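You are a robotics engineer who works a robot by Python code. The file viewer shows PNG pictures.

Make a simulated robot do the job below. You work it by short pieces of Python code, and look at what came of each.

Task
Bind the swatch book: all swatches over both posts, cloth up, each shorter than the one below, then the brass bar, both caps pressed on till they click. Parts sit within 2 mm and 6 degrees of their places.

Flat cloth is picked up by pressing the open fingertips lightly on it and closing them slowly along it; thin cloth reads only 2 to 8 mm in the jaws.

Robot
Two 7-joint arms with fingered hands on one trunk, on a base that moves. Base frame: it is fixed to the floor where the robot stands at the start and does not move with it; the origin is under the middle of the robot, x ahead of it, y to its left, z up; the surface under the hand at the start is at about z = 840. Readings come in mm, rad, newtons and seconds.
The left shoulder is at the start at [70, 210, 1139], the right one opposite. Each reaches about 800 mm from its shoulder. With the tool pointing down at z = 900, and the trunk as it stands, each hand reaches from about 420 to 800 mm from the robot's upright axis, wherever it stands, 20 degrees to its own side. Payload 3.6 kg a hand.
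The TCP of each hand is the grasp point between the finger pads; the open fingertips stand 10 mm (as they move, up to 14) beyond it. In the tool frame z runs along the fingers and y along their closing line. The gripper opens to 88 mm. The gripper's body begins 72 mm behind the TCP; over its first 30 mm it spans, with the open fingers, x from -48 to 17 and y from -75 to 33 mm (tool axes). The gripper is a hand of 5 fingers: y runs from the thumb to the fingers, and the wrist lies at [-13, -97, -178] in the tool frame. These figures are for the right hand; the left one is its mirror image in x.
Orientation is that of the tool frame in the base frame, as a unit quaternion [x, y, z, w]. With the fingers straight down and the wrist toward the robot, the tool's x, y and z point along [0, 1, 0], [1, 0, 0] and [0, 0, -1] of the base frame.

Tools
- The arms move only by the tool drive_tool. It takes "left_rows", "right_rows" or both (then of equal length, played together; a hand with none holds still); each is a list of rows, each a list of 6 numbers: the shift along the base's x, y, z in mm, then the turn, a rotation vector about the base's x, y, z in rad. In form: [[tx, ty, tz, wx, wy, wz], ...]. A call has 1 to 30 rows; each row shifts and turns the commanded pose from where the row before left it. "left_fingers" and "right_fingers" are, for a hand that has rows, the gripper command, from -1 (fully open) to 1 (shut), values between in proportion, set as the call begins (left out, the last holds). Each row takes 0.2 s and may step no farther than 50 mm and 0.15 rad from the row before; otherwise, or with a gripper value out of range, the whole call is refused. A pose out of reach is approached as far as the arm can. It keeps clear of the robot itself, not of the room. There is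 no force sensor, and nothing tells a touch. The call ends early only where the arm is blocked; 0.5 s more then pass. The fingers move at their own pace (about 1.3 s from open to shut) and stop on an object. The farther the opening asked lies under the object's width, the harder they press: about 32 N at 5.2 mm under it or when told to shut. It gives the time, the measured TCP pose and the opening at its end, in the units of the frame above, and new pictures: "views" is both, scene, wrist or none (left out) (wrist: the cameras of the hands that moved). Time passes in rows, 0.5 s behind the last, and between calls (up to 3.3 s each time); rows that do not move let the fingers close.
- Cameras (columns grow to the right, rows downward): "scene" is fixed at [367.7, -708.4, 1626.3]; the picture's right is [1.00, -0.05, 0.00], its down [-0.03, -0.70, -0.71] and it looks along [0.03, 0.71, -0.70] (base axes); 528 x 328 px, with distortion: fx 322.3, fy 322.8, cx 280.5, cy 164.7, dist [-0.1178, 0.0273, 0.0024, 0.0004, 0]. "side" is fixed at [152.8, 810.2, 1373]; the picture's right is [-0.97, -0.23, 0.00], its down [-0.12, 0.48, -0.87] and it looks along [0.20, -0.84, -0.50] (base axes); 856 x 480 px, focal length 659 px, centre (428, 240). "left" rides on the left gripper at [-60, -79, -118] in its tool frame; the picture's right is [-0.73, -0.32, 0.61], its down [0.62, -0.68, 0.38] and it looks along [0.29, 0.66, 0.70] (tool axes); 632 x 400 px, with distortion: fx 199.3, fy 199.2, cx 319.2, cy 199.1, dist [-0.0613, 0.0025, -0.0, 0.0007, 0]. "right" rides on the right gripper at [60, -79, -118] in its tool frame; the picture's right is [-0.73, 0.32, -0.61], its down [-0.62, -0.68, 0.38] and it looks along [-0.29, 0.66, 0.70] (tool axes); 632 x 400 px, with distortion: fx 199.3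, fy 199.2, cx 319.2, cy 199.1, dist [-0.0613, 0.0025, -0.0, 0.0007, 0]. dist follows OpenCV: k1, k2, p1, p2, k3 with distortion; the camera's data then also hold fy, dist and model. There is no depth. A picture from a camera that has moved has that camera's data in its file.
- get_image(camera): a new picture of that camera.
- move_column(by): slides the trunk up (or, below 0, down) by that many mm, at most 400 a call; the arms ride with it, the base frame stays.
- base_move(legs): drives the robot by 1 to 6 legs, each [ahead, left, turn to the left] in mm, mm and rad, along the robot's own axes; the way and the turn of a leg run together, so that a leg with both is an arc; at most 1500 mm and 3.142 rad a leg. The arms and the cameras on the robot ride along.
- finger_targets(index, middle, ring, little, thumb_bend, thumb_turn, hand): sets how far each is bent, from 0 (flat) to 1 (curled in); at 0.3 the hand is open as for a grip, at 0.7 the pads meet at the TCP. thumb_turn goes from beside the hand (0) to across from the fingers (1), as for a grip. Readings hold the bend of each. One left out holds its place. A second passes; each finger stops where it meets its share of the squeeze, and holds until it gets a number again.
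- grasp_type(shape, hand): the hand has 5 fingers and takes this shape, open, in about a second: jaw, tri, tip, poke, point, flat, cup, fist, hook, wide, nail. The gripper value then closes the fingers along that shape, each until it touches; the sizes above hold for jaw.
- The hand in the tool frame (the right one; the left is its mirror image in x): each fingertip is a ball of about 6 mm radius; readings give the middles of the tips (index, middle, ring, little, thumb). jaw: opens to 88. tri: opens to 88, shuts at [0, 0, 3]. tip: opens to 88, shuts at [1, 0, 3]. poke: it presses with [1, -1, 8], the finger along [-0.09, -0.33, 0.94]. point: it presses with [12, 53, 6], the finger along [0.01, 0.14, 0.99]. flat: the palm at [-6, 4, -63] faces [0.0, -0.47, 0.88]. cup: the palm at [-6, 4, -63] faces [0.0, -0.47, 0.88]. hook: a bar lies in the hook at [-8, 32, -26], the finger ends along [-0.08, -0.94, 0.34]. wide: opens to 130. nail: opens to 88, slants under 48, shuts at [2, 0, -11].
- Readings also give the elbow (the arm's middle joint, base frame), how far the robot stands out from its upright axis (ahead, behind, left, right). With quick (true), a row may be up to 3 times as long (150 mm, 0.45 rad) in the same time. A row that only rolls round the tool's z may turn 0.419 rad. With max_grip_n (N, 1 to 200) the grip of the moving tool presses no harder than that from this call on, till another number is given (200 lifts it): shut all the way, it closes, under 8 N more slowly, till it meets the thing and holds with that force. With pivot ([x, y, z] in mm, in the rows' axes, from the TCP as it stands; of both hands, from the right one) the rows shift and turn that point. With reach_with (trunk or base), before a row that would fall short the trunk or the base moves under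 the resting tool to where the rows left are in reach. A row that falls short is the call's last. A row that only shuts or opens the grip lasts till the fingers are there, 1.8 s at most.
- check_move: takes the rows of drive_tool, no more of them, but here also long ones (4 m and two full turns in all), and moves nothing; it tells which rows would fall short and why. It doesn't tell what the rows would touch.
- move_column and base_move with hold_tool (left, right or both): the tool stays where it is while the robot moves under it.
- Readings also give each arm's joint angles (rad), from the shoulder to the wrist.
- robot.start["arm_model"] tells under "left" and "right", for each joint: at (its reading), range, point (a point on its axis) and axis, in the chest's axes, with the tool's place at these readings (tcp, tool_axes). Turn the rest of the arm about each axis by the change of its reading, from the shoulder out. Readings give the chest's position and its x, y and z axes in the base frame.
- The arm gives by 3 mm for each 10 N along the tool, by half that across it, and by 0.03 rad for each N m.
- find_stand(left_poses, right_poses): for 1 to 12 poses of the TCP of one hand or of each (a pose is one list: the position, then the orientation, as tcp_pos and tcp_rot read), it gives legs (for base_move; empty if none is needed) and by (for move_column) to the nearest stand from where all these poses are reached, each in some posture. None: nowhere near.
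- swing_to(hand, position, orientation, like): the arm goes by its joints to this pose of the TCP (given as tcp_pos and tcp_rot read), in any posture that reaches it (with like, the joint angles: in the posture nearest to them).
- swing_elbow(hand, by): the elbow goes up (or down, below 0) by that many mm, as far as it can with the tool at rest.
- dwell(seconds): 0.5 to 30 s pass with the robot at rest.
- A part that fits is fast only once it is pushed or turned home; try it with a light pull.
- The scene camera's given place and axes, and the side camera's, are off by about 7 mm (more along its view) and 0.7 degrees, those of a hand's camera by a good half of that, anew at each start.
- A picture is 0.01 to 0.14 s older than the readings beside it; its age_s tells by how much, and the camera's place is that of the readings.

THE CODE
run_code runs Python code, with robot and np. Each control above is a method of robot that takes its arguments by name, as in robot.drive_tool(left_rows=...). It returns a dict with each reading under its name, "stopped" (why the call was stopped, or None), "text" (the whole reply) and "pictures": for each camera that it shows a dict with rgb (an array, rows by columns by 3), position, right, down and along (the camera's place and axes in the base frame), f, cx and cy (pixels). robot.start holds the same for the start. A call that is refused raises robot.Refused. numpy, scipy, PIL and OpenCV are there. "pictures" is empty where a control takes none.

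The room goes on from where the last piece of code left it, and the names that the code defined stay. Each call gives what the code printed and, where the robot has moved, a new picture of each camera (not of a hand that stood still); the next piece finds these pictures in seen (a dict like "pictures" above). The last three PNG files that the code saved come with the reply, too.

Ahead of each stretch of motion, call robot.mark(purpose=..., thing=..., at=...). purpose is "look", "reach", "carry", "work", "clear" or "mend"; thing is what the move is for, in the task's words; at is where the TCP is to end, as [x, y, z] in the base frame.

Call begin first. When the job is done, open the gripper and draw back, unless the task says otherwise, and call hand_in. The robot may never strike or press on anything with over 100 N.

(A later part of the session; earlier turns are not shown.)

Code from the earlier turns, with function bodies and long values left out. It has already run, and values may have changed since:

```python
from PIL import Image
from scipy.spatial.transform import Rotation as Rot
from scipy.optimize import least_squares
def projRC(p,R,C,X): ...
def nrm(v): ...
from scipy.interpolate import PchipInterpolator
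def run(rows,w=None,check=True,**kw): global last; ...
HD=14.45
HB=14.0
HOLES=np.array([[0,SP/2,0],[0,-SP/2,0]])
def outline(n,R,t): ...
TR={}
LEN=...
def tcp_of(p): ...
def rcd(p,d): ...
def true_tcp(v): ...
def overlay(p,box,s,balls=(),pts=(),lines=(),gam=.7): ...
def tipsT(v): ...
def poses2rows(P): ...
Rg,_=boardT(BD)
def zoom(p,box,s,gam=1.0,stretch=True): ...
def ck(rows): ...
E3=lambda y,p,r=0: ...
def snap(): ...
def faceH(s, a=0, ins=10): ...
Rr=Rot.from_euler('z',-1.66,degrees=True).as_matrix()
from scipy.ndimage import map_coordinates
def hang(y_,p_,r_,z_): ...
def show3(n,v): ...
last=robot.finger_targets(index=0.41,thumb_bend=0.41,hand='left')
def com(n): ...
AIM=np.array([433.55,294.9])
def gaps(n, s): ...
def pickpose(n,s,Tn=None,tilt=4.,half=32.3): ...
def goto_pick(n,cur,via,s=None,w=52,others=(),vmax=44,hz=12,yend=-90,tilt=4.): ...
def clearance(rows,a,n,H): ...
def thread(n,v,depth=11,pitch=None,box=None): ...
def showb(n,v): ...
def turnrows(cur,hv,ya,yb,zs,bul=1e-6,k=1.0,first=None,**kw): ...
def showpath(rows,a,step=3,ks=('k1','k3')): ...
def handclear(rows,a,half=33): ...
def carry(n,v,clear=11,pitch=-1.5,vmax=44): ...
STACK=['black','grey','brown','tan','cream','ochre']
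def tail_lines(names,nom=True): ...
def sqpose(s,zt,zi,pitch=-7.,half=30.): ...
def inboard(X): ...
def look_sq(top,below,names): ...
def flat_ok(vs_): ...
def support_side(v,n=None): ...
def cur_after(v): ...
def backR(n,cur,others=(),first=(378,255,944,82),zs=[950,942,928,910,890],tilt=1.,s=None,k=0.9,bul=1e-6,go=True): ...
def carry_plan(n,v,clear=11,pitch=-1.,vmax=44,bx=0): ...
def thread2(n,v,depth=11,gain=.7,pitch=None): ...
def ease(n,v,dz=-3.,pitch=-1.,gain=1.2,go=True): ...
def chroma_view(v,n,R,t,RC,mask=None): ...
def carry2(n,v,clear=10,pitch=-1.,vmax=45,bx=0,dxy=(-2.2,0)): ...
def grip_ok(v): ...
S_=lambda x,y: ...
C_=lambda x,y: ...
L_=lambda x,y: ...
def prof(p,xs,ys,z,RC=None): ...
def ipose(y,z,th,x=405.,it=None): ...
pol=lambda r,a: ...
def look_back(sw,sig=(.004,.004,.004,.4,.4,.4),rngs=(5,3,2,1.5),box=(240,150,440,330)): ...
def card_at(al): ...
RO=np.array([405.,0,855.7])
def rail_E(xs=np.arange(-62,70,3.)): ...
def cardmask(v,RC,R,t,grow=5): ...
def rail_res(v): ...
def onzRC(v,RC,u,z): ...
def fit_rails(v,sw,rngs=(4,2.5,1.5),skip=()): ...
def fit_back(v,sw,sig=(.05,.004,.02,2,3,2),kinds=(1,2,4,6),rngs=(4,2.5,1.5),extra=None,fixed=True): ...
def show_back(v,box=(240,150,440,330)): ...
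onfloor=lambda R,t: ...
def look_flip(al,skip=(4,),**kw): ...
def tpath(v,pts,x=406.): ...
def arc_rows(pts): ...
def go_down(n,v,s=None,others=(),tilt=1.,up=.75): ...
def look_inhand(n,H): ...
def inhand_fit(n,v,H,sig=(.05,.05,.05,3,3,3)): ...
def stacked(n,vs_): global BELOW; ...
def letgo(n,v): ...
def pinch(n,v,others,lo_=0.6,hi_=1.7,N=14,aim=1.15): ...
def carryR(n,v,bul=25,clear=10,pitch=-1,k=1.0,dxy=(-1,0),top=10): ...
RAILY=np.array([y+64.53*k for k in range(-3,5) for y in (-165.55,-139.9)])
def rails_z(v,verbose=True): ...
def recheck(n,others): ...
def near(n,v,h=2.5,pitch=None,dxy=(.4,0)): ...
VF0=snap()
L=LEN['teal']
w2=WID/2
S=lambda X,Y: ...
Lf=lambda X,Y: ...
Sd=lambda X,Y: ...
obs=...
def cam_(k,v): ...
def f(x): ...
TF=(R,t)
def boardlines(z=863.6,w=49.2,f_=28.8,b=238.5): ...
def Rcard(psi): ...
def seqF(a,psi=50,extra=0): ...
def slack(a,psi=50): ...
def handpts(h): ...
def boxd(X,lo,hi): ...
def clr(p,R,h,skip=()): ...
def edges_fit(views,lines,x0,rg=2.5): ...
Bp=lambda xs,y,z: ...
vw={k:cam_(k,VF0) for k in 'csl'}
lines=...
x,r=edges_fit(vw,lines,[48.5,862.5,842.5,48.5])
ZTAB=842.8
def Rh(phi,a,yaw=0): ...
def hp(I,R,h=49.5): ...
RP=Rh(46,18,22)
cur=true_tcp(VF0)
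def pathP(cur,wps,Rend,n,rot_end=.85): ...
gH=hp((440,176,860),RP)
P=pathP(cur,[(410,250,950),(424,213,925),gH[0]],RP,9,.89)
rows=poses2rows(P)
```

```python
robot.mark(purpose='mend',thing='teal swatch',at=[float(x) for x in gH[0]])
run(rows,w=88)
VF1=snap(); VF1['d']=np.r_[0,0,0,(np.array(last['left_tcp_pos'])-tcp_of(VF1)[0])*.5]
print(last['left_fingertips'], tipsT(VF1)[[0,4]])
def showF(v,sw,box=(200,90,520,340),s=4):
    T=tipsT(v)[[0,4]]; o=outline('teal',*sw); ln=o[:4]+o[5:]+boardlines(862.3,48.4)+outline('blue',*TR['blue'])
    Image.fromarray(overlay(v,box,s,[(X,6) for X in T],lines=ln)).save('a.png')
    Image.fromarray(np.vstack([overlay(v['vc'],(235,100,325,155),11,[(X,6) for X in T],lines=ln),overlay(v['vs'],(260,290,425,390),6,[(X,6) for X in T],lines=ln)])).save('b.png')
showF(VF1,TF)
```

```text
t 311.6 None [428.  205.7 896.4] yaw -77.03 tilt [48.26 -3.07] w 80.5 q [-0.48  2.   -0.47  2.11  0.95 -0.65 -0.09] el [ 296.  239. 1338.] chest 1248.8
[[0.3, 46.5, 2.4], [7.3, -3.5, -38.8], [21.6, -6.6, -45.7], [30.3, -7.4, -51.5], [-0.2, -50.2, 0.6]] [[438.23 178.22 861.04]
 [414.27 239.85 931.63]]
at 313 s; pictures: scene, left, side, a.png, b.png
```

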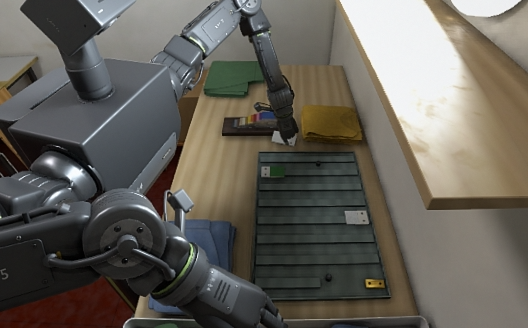

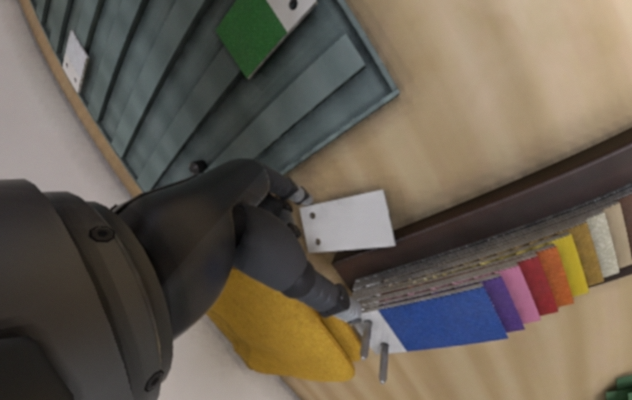

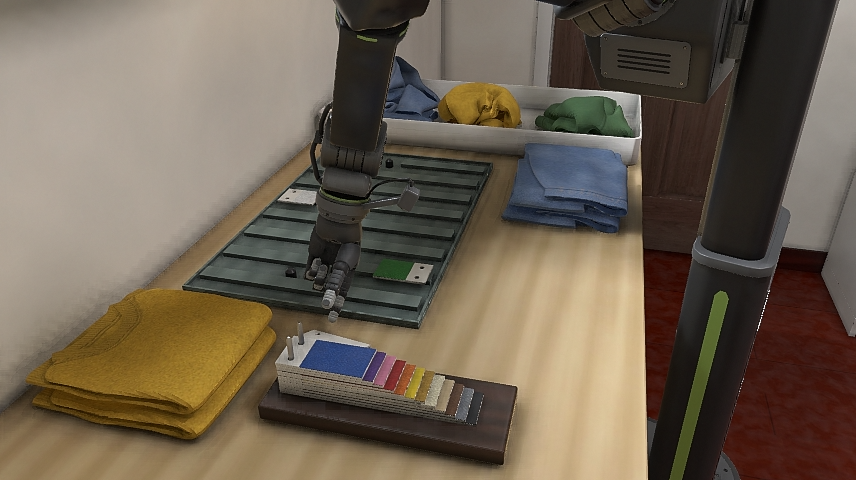

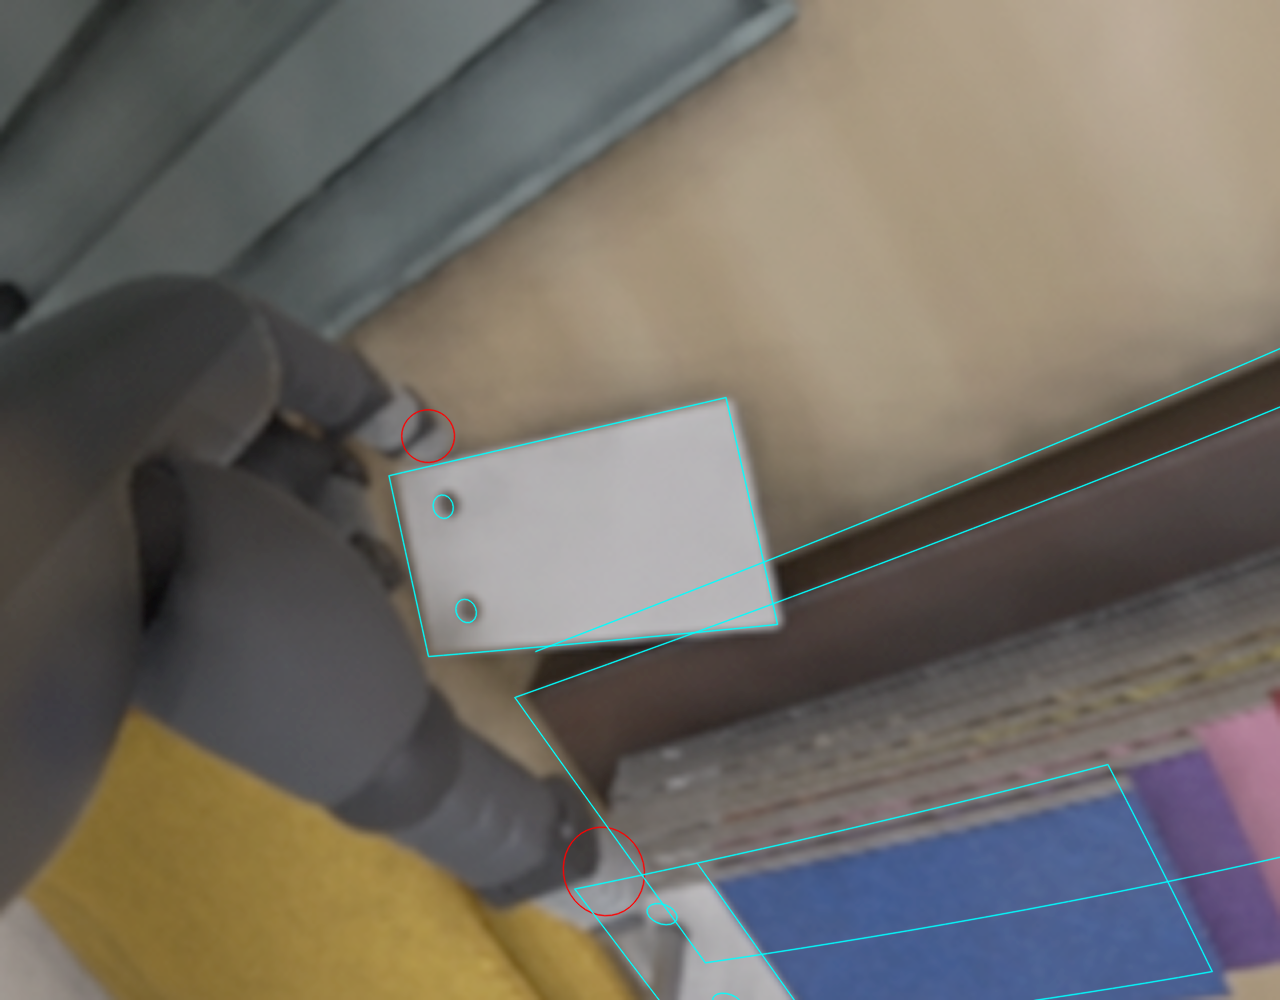

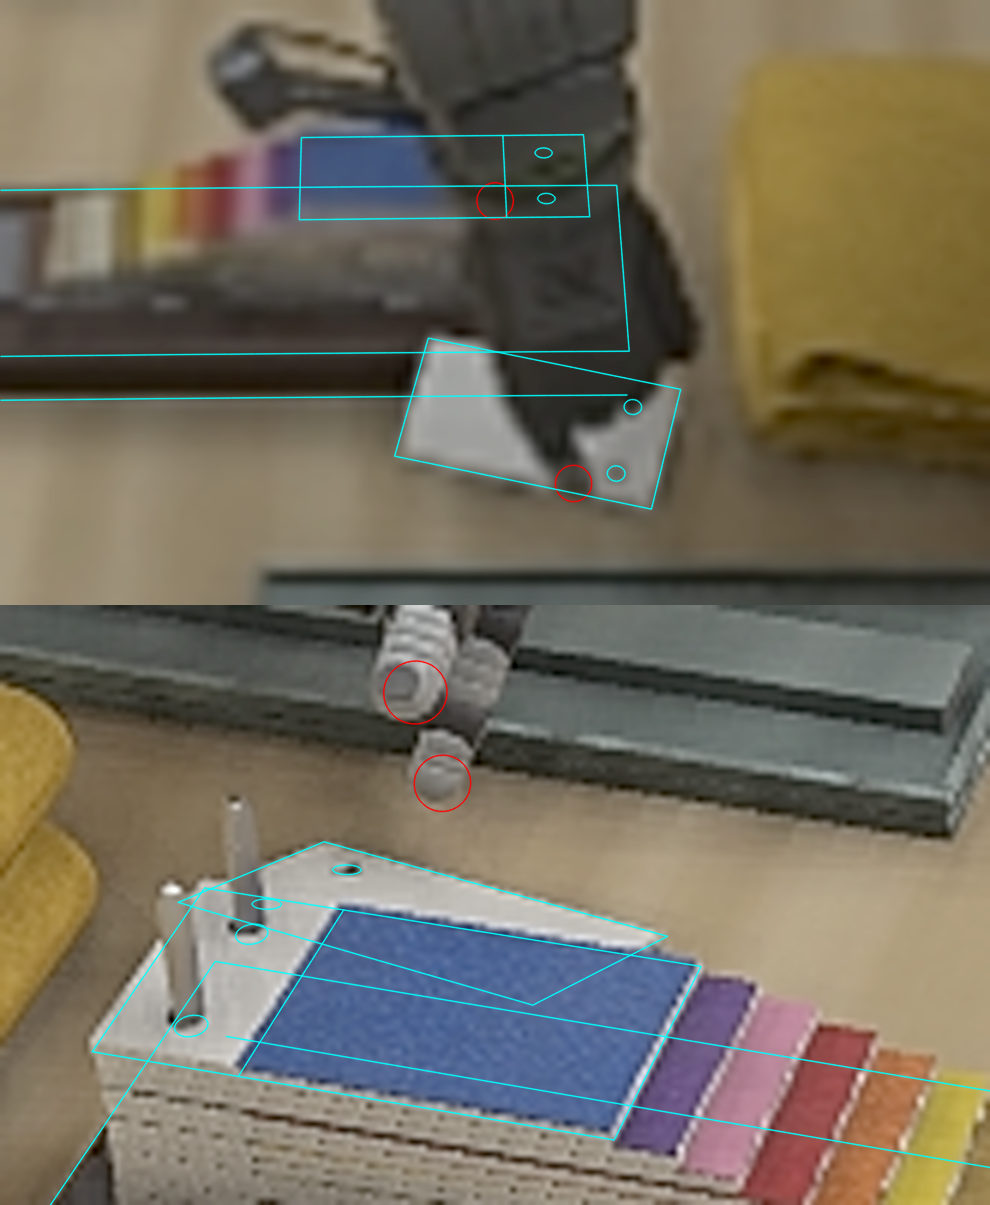

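```python
print({k:v for k,v in VF1['read'].items() if 'left' in k or k=='t'})
Image.fromarray(zoom(VF1,(280,170,420,270),9,.9)).save('a.png')
Image.fromarray(zoom(VF1,(340,270,540,395),7,.9)).save('b.png')
Image.fromarray(overlay(VF1,(0,0,632,400),2,lines=outline('green',*TR['green'])+outline('white',*TR['white'])+boardlines(862.3,48.4)+sum([outline(k,*TR[k])[2:3] for k in STACK],[])+[np.array([[x,y,0] for x in np.linspace(-66,250,30)])@Rr.T+RO for y in RAILY])).save('c.png')
```

```text
{}
at 313 s; pictures: a.png, b.png, c.png
```

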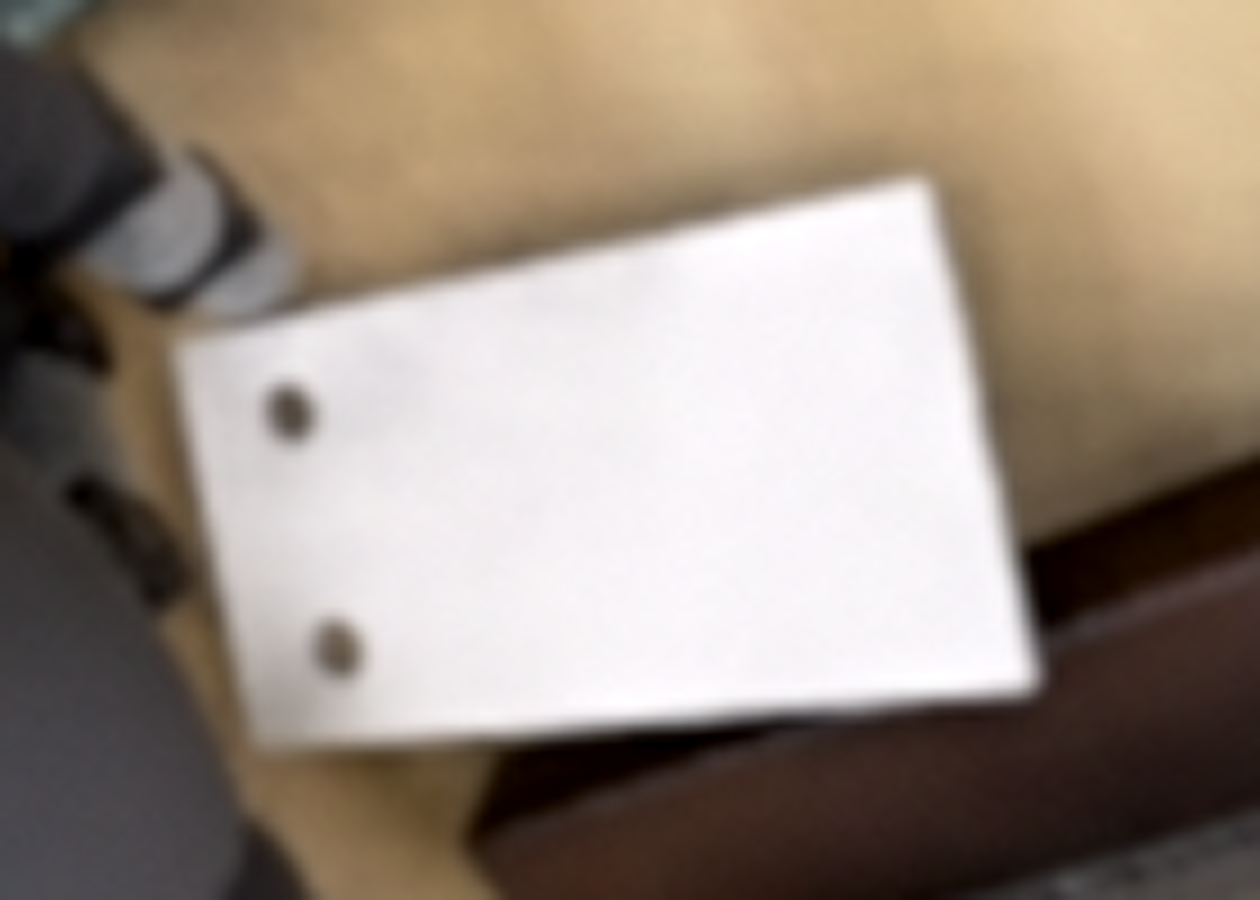

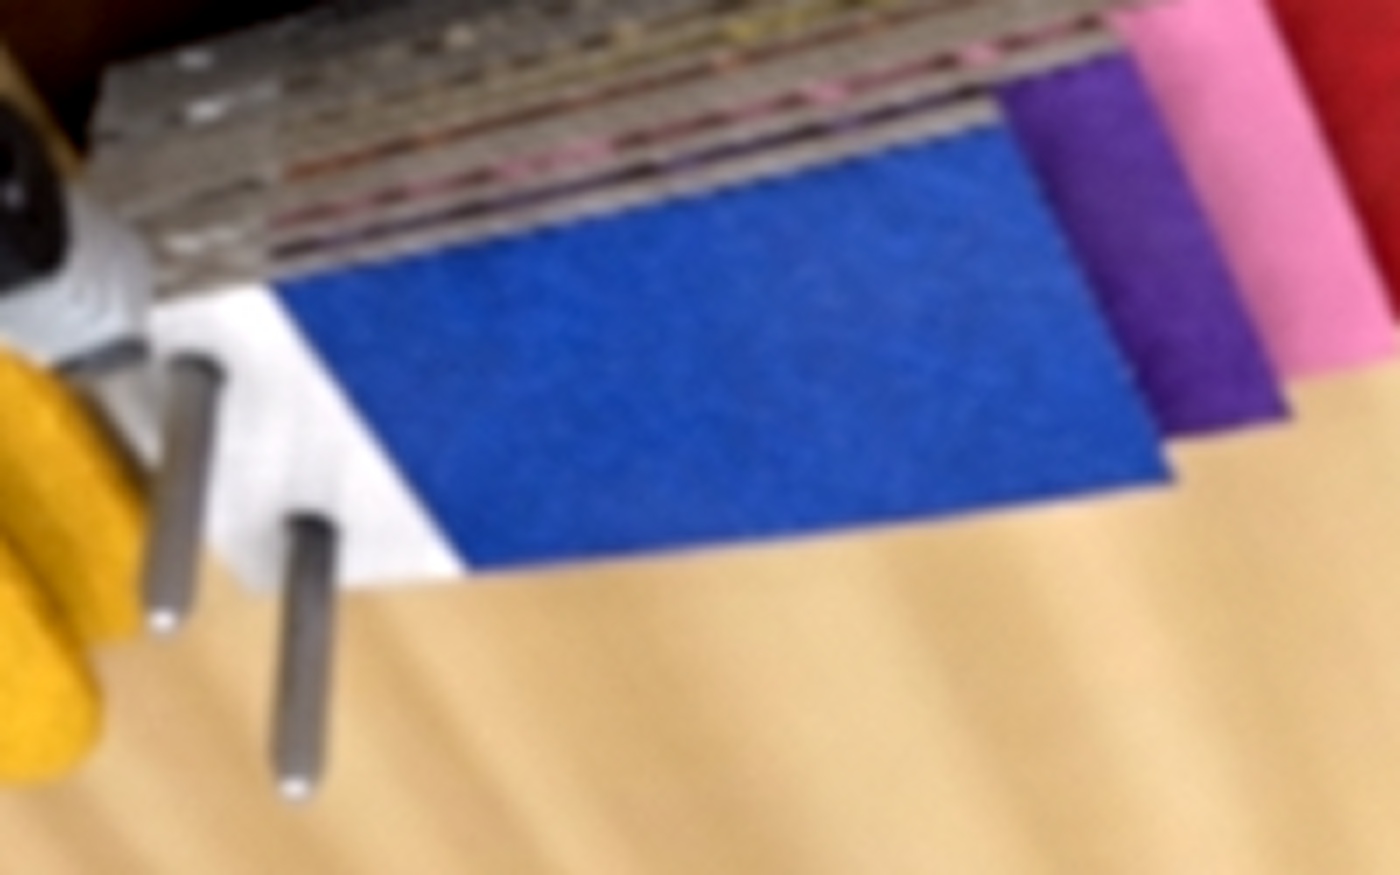

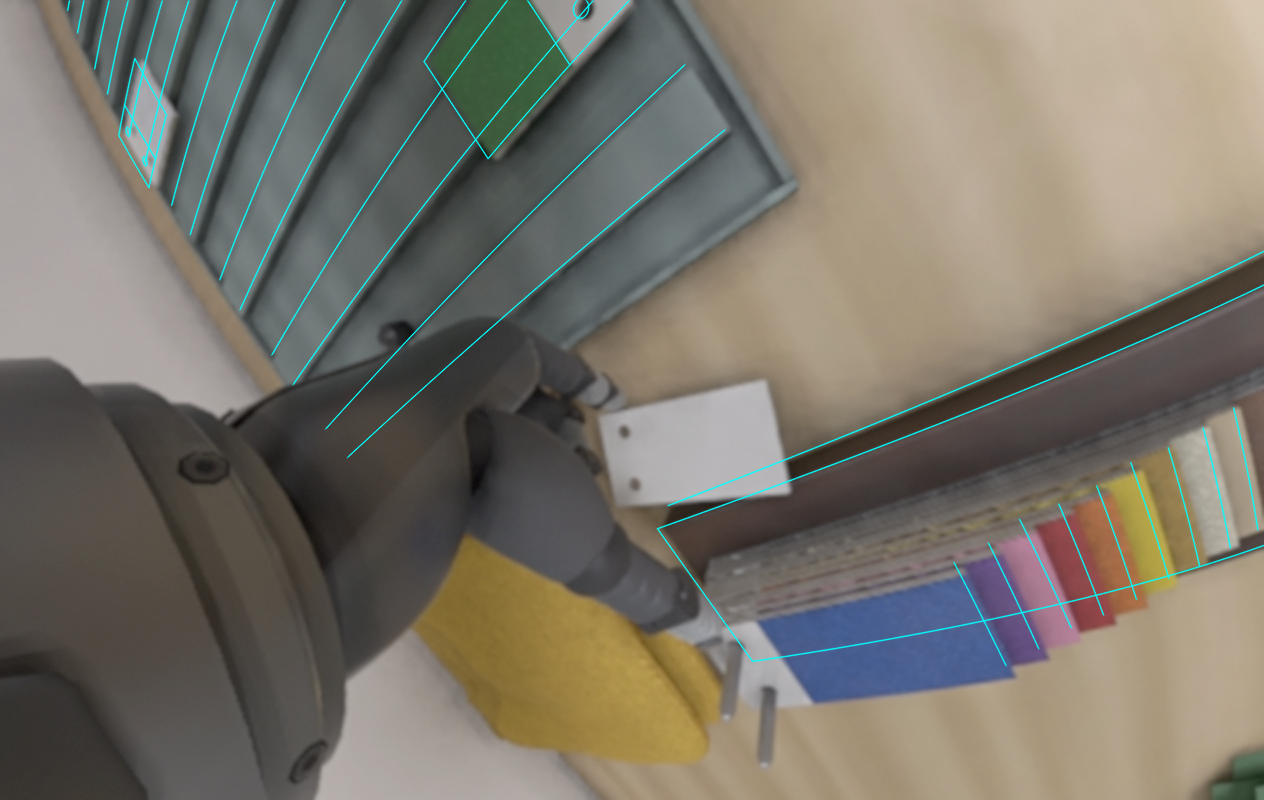

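```python
print(tcp_of(VF1)[0],VF1['d'])
A=lambda X,Y:np.array([280+(X+.5)/9-.5,170+(Y+.5)/9-.5]); Bz=lambda X,Y:np.array([340+(X+.5)/7-.5,270+(Y+.5)/7-.5]); Cz=lambda X,Y:np.array([(X+.5)/2-.5,(Y+.5)/2-.5])
Lb=LEN['blue']; Lp=LEN['purple']
stat=[('blue',(-HB,-w2,0),Bz(268,284)),('blue',(-HB,w2,0),Bz(470,575)),('blue',(HD-Lb,w2,0),Bz(1181,482)),('blue',(HD-Lb,-w2,0),Bz(1003,122)),('purple',(HD-Lp,w2,0),Bz(1297,418)),('purple',(HD-Lp,-w2,0),Bz(1129,50)),
      ('green',(HD-LEN['green'],w2,0),Cz(428,63)),('green',(HD-LEN['green'],-w2,0),Cz(492,157)),('green',(-HB,-w2,0),Cz(572,63)),('green',HOLES[1],Cz(585,9))]
tob=[((HD,-w2,0),A(172,341)),((HD-L,-w2,0),A(931,176)),((HD-L,w2,0),A(1044,693)),((HD,w2,0),A(256,753)),(HOLES[1],A(290,411)),(HOLES[0],A(338,648))]
d0=VF1['d'].copy()
def f(x):
    d=x[:6]; dz=x[6]; R=E3(*x[7:10]); t=x[10:13]; RC=rcd(VF1,d); r=[(d-d0)/np.r_[[.005]*3,[2.5]*3],[dz/1.5]]
    for n_,X,u in stat: r.append((projRC(VF1,*RC,TR[n_][0]@np.array(X,float)+TR[n_][1]+[0,0,dz*(n_!='green')])-u)/.6)
    for X,u in tob: r.append((projRC(VF1,*RC,R@np.array(X,float)+t)-u)/.3)
    r.append((projRC(VF1,*RC,Bp([28.8],-48.4,862.3)[0])-A(468,838))/1.)
    for k,X,u,s in obs:
        p,RC2=cam_(k,VF0); r.append((projRC(p,*RC2,R@np.array(X,float)+t)-u)/s)
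    return np.concatenate(r)
so=least_squares(f,np.r_[d0,0,-14.6,-4.3,18.7,TF[1]],loss='soft_l1',f_scale=1.5); x=so.x; print(np.degrees(x[:3]),x[3:6],'dz',x[6],x[7:]); print(so.fun.round(1))
VF1['d']=x[:6]; TF=(E3(*x[7:10]),x[10:13]); R,t=TF
for nm,X in dict(head_lo=(HD,-w2,-3.2),tail_lo=(HD-L,-w2,-3.2),head_hi=(HD,w2,-3.2),tail_hi=(HD-L,w2,-3.2)).items(): print(nm,R@np.array(X)+t)
p,Rt=true_tcp(VF1); print('tcp',p,'index',p+Rt@[0,49.5,2.4]); showF(VF1,TF,box=(230,130,550,400))
```

```text
[425.15 207.7  895.58] [ 0.    0.    0.    1.42 -1.    0.41]
[ 0.08 -0.22 -0.11] [ 3.04 -2.67  0.39] dz 3.5214397519911262 [-15.1   -5.05  19.13 457.9  207.73 852.66]
[ 0.3 -0.8 -0.4  0.6 -0.7 -0.   2.3 -2.2  0.1 -0.5  0.4  0.5 -0.1 -0.3 -1.4  0.9  0.9 -0.7 -0.9 -0.9 -1.6 -0.3  1.4  1.6  1.   0.3 -1.5 -0.1  0.7  0.5  0.3 -0.7 -0.8 -0.4 -1.   0.8  1.1  0.9  0.4
 -0.9  1.8  0.   0.4 -0.6  0.7  0.2  0.4 -0.1 -0.1  0.5  1.   0.3  0.5 -0.8  0.1 -1.3  0.2 -0.6 -0.6 -1.1 -0.3  0.1 -0.6  1.9 -0.1  0.5  0. ]
head_lo [465.18 183.17 840.48]
tail_lo [379.78 206.22 848.3 ]
head_hi [478.45 226.95 856.28]
tail_hi [393.05 250.   864.1 ]
tcp [428.19 205.03 895.96] index [440.36 174.58 858.8 ]
at 313 s; pictures: a.png, b.png
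```

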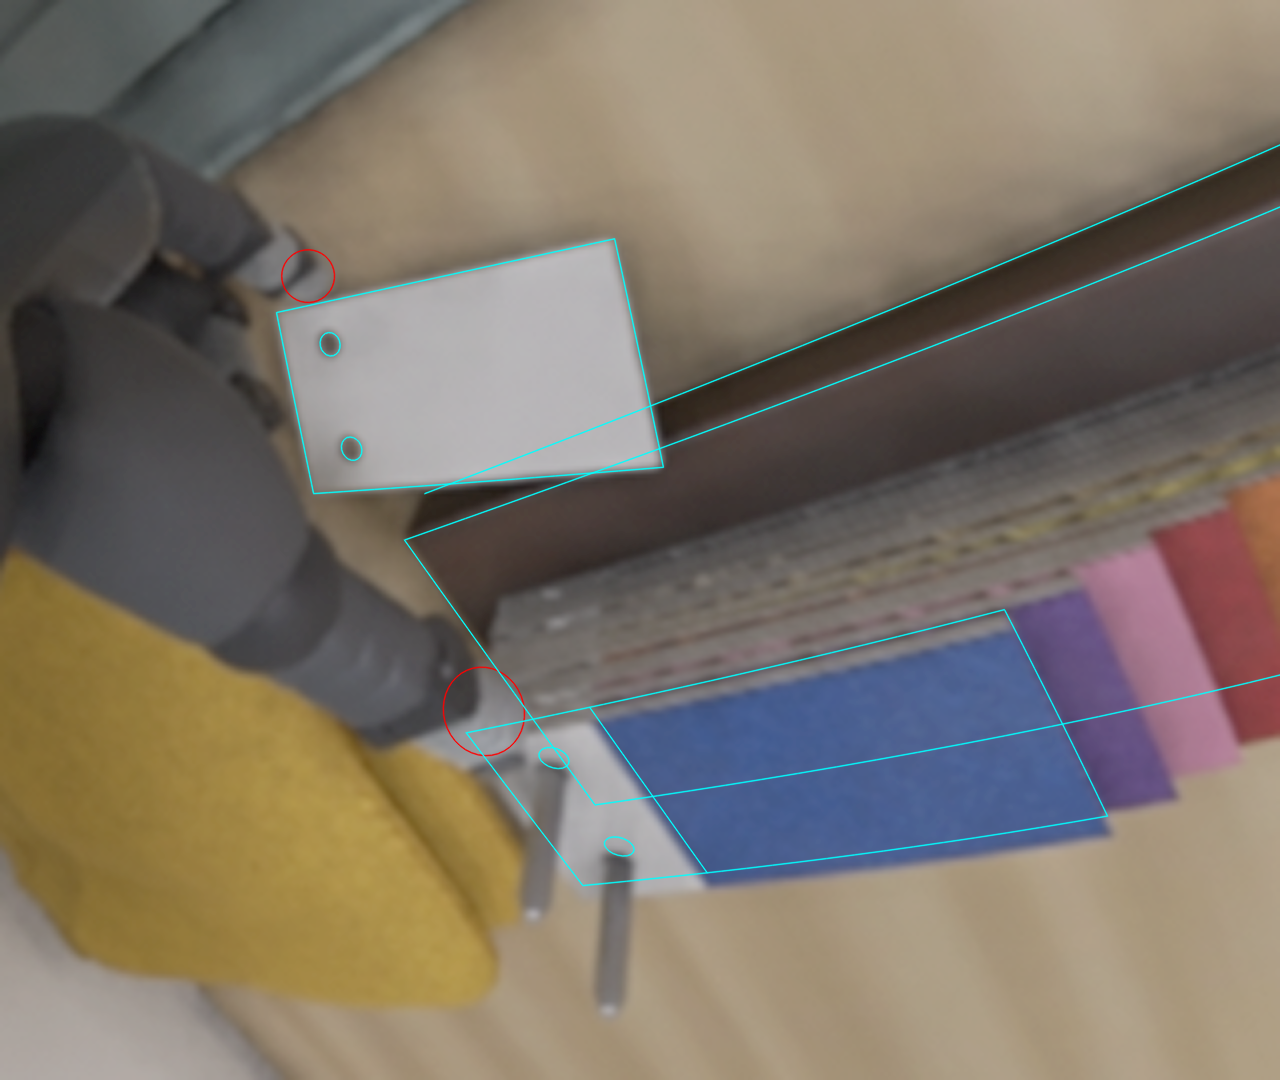

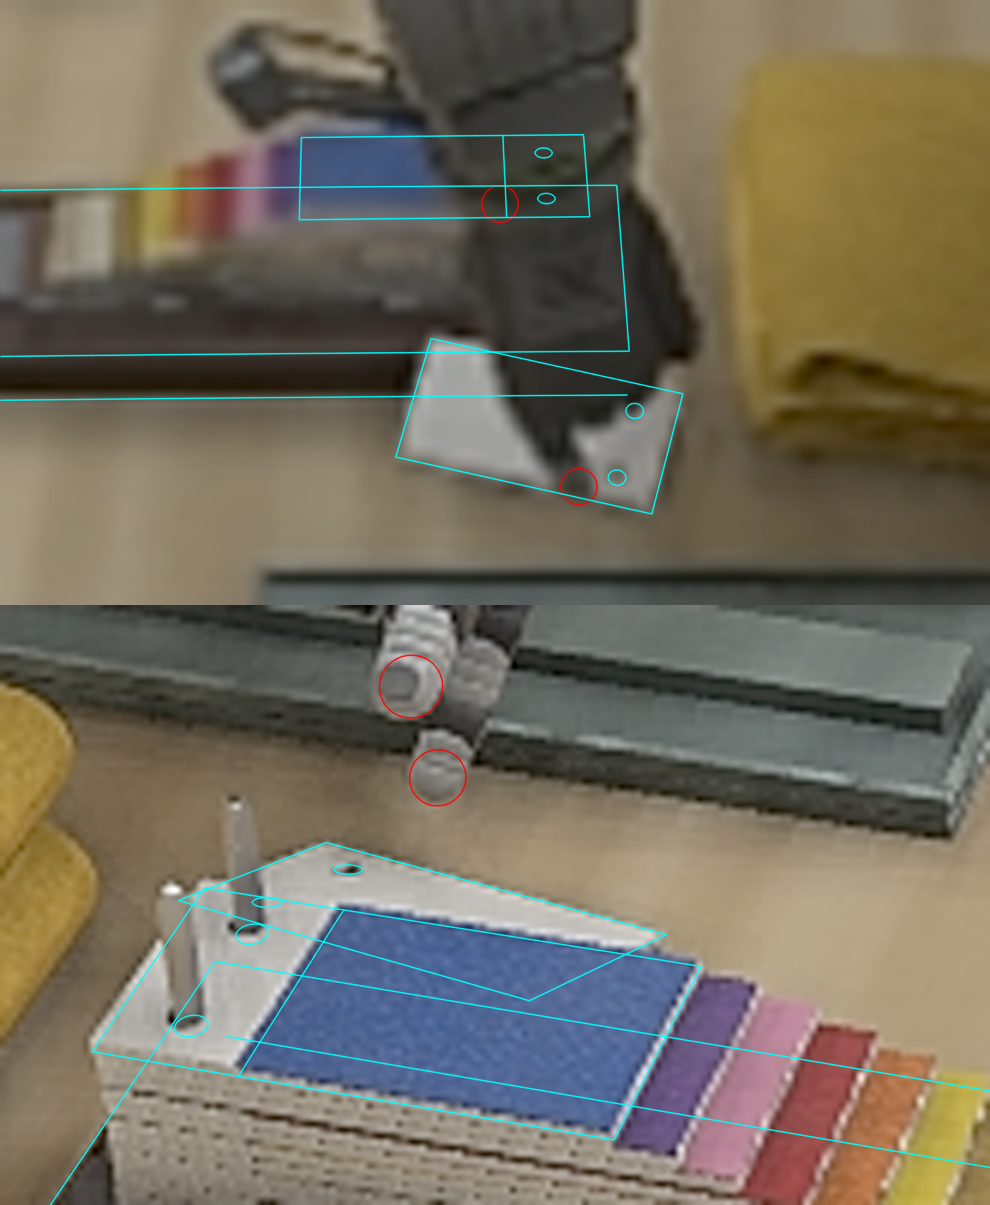

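```python
IO=np.array([0,49.5,2.4])
def irows(v,pts):
    p,R=true_tcp(v); Q=[p+R@IO]+[np.array(q,float) for q in pts]
    for q in Q[1:]: print(q,clr(q-R@IO,R,50,skip=(('index','table'),))[:2])
    return [[float(c) for c in np.r_[b-a,0,0,0]] for a,b in zip(Q[:-1],Q[1:])]
rows=irows(VF1,[(441,175,853),(442,176.5,848.8),(442.5,180,847.9),(443,186,847.9),(443,193,847.9),(442.5,200,847.9),(442,205,847.9)])
run(rows); print(last['left_fingertips'])
VF2=snap(); VF2['d']=VF1['d'].copy(); VF2['d'][3:]=(VF1['d'][3:]+(np.array(last['left_tcp_pos'])-tcp_of(VF2)[0]))/2; print(tcp_of(VF2)[0],VF2['d'],tipsT(VF2)[[0,4]])
showF(VF2,TF,box=(230,130,550,400))
```

```text
[441. 175. 853.] [('index-tray', 20.8), ('thumb-stack', 31.3)]
[442.  176.5 848.8] [('index-tray', 19.2), ('thumb-stack', 27.6)]
[442.5 180.  847.9] [('index-tray', 21.4), ('thumb-stack', 24.2)]
[443.  186.  847.9] [('thumb-stack', 19.5), ('thumb-post', 25.0)]
[443.  193.  847.9] [('thumb-stack', 14.8), ('thumb-post', 18.8)]
[442.5 200.  847.9] [('thumb-stack', 11.7), ('thumb-post', 13.5)]
[442.  205.  847.9] [('thumb-post', 10.6), ('thumb-stack', 11.0)]
t 317.0 None [429.3 238.  887.3] yaw -77.04 tilt [48.22 -3.19] w 80.5 q [-0.47  2.   -0.55  2.03  0.96 -0.55 -0.15] el [ 295.  243. 1337.] chest 1248.8
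[[0.3, 46.5, 2.4], [7.3, -3.5, -38.8], [21.6, -6.6, -45.7], [30.3, -7.4, -51.5], [-0.2, -50.2, 0.6]]
[427.79 239.2  886.33] [ 0.   -0.   -0.    2.27 -1.94  0.68] [[441.83 208.78 852.1 ]
 [417.66 270.42 922.61]]
at 318 s; pictures: scene, left, side, a.png, b.png
```

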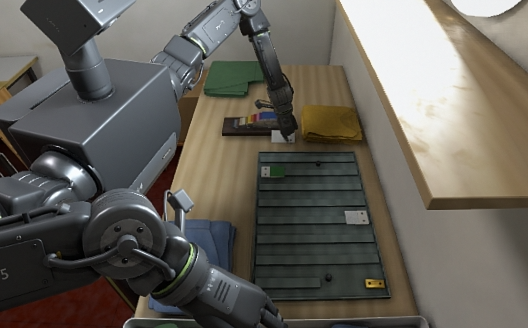

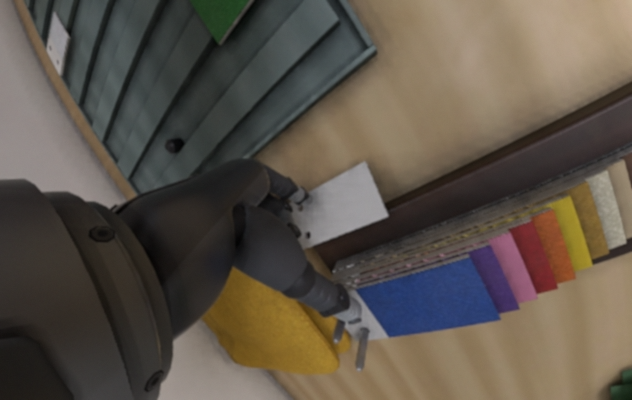

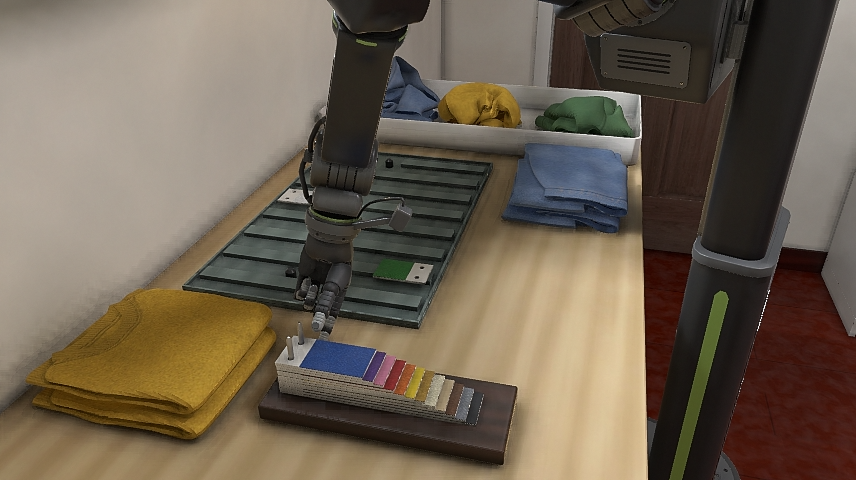

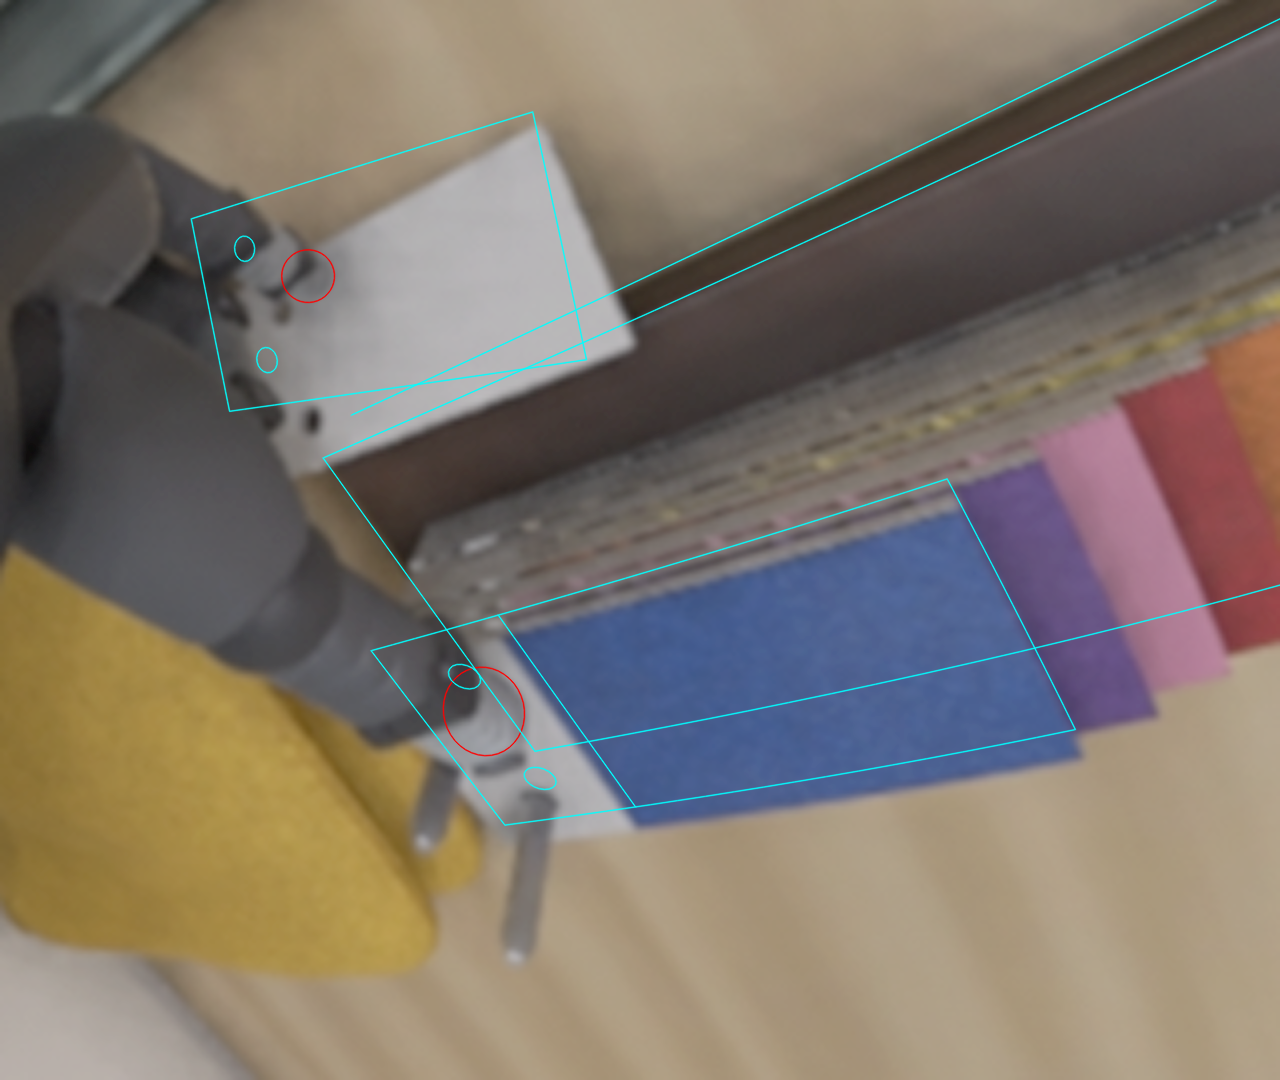

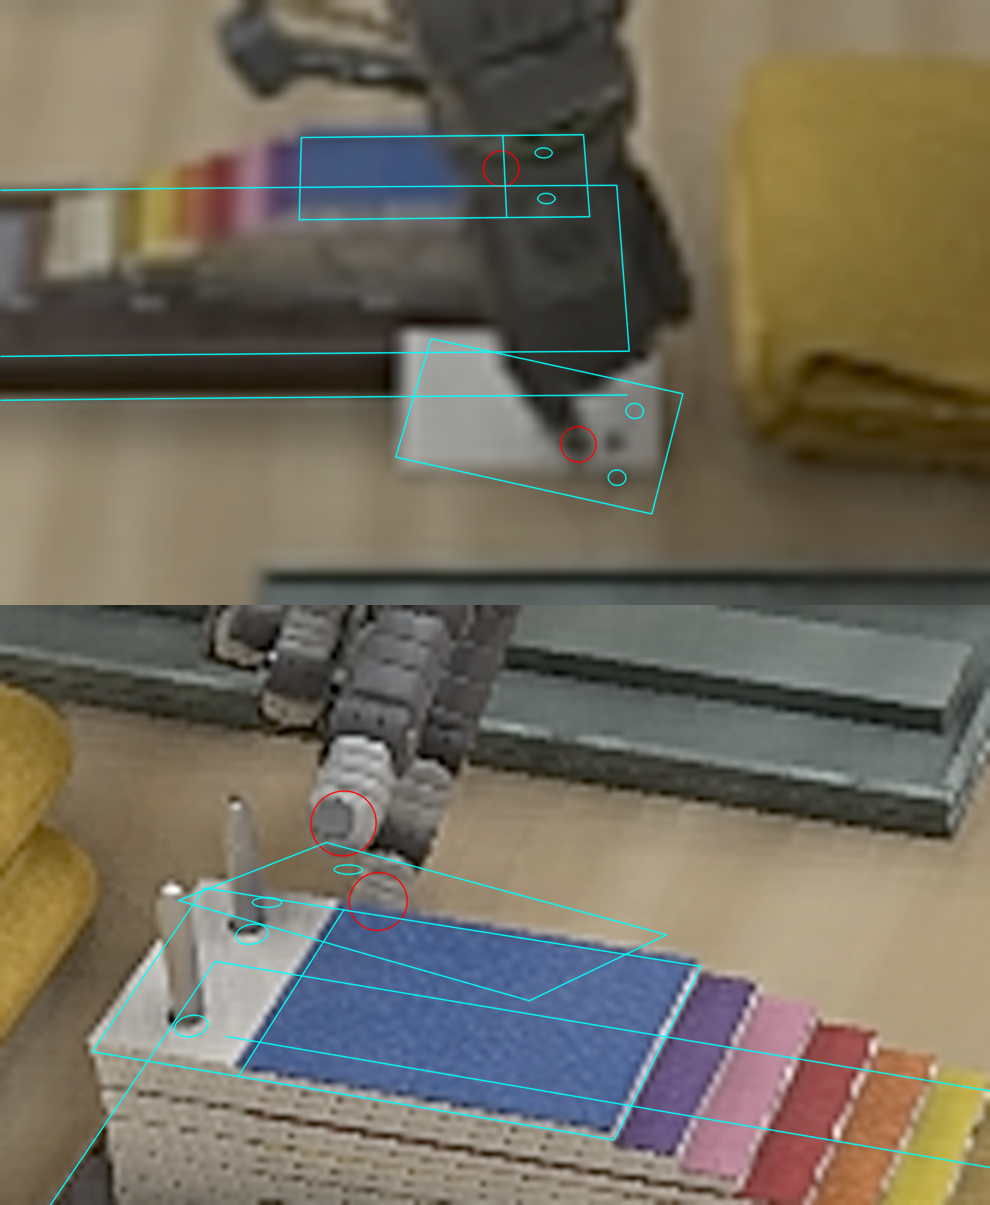

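```python
IO=np.array([.3,46.5,2.4])
Image.fromarray(zoom(VF2,(275,150,405,260),10,.9)).save('a.png')
Image.fromarray(zoom(VF2,(320,245,520,385),7,.9)).save('b.png')
Image.fromarray(zoom(VF2['vc'],(260,115,310,155),20,.9)).save('c.png')
```

```text
at 318 s; pictures: a.png, b.png, c.png
```

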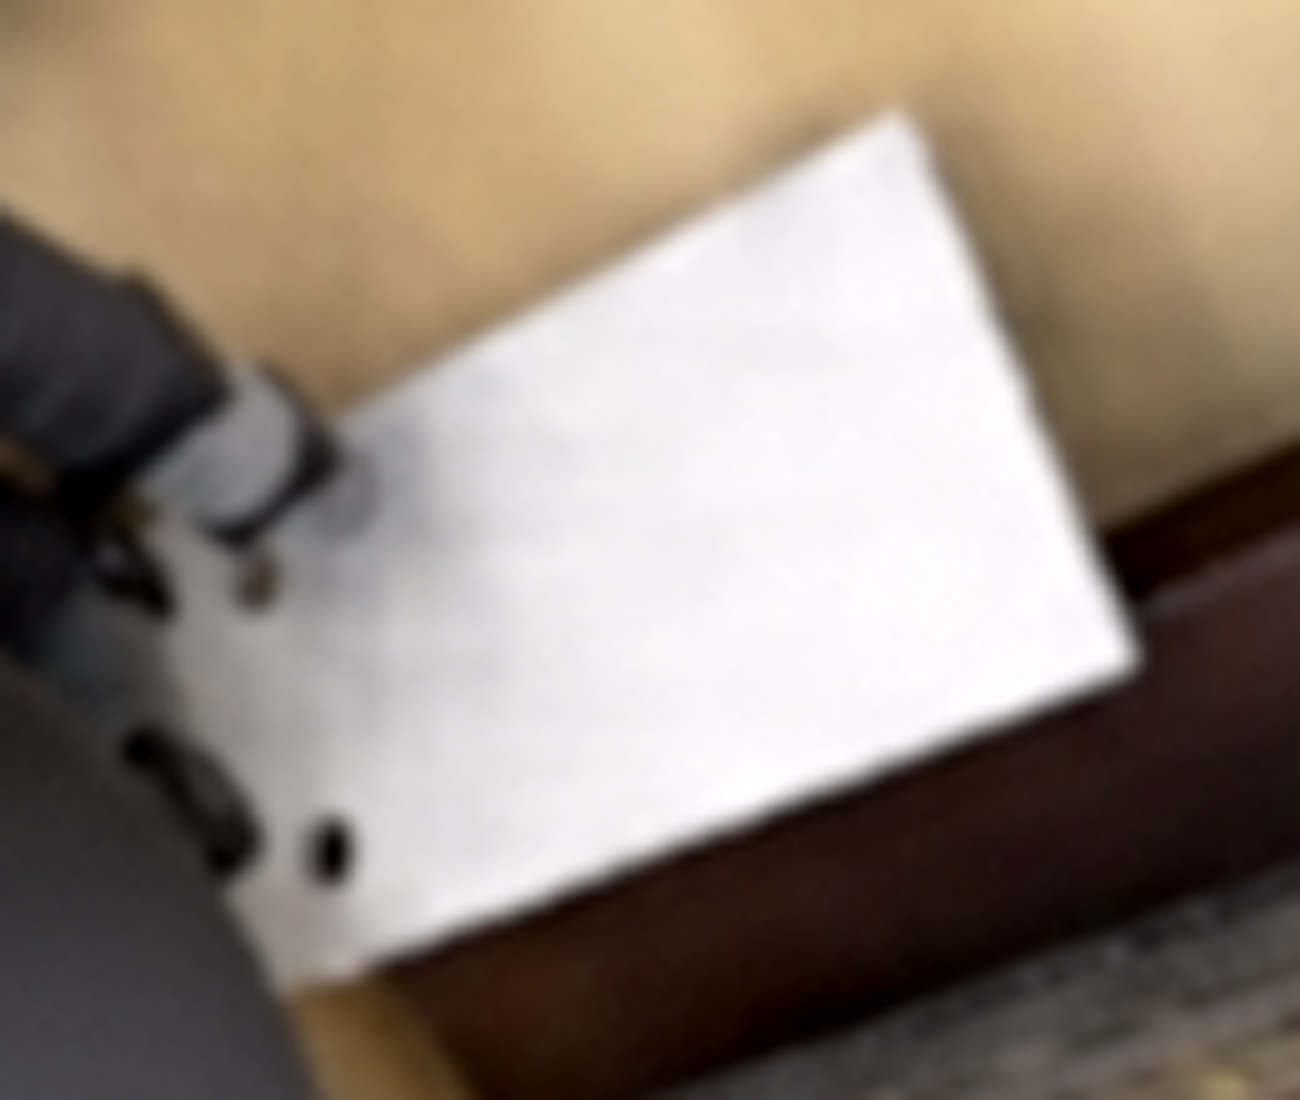

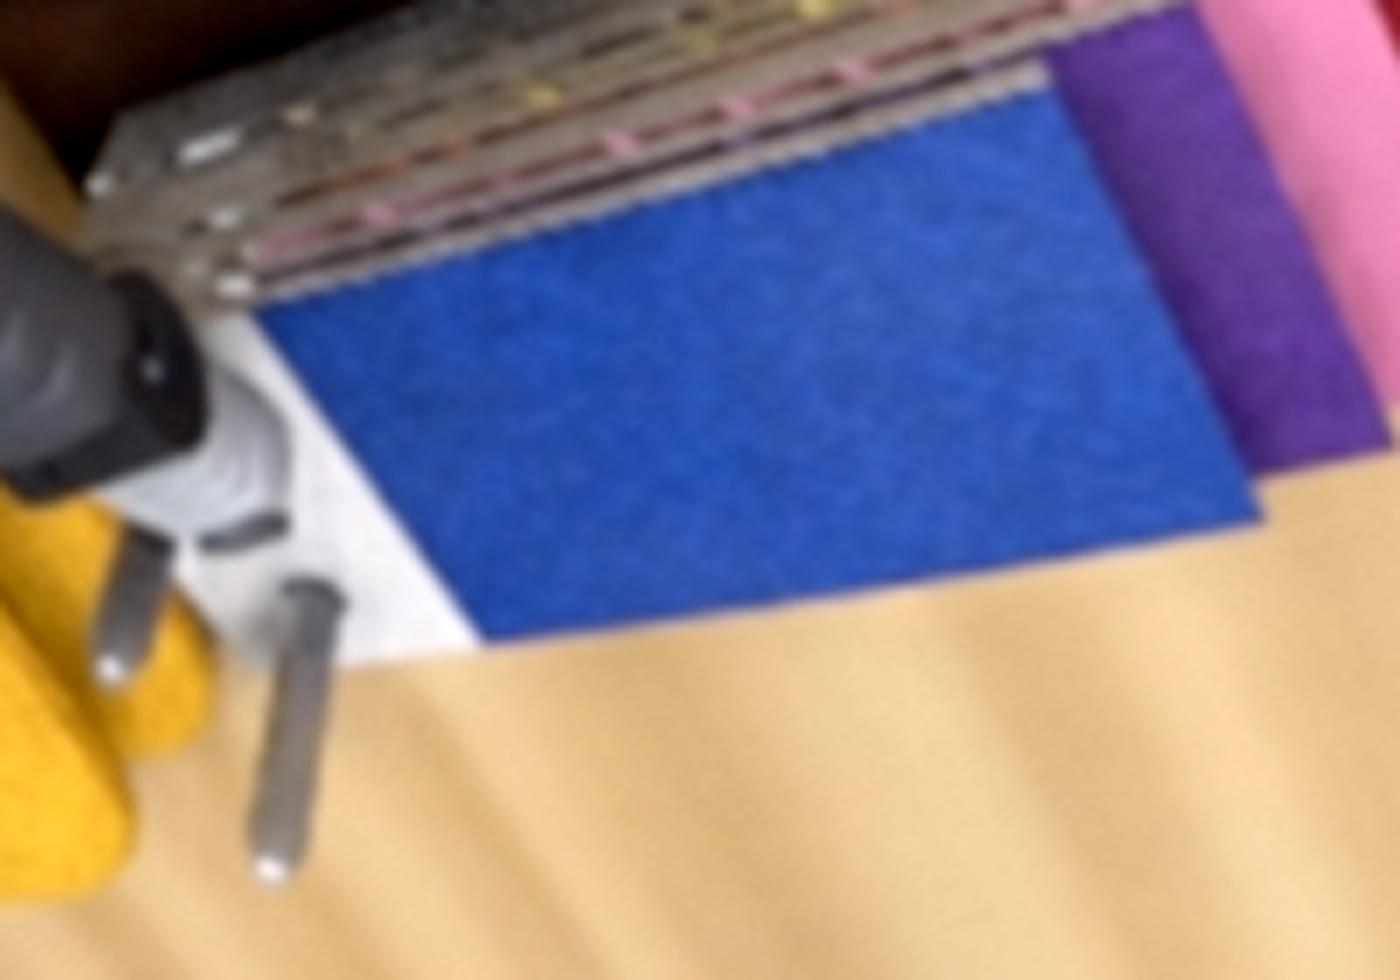

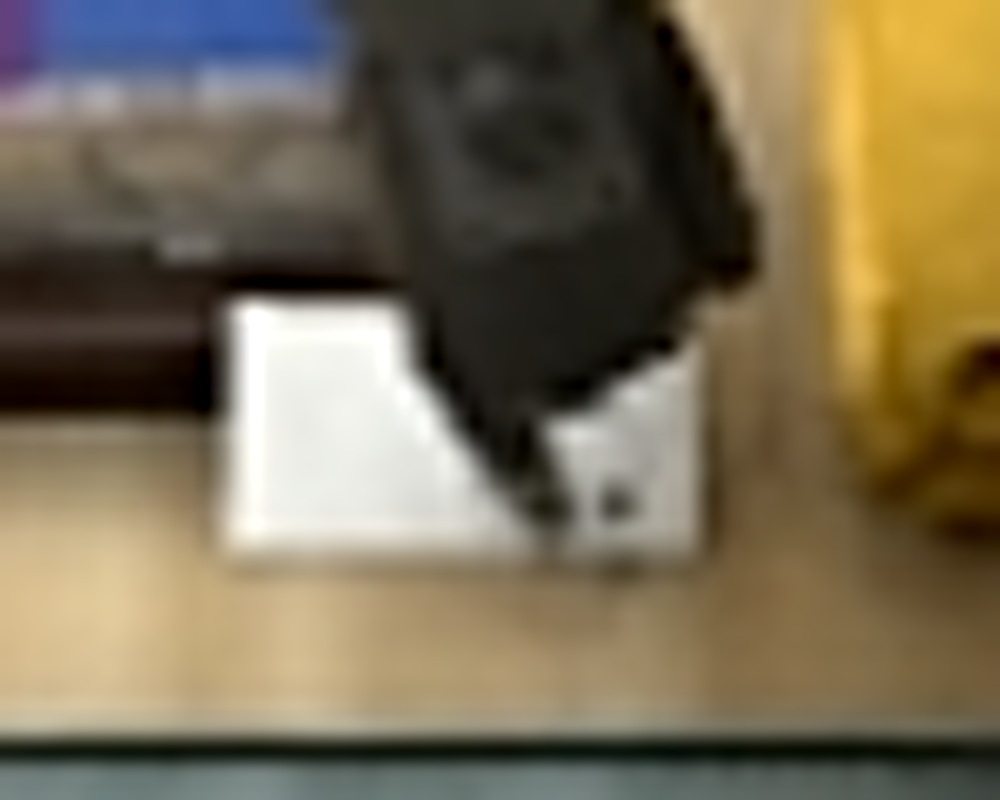

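```python
A2=lambda X,Y:np.array([275+(X+.5)/10-.5,150+(Y+.5)/10-.5]); B2=lambda X,Y:np.array([320+(X+.5)/7-.5,245+(Y+.5)/7-.5]); C2=lambda X,Y:np.array([260+(X+.5)/20-.5,115+(Y+.5)/20-.5])
Image.fromarray(zoom(VF1['vs'],(270,312,400,392),11,.9)).save('a.png')
Image.fromarray(zoom(VF0,(310,185,450,310),9,.9)).save('b.png')
Image.fromarray(zoom(VF0['vc'],(250,100,300,130),24,.9)).save('c.png')
```

```text
at 318 s; pictures: a.png, b.png, c.png
```

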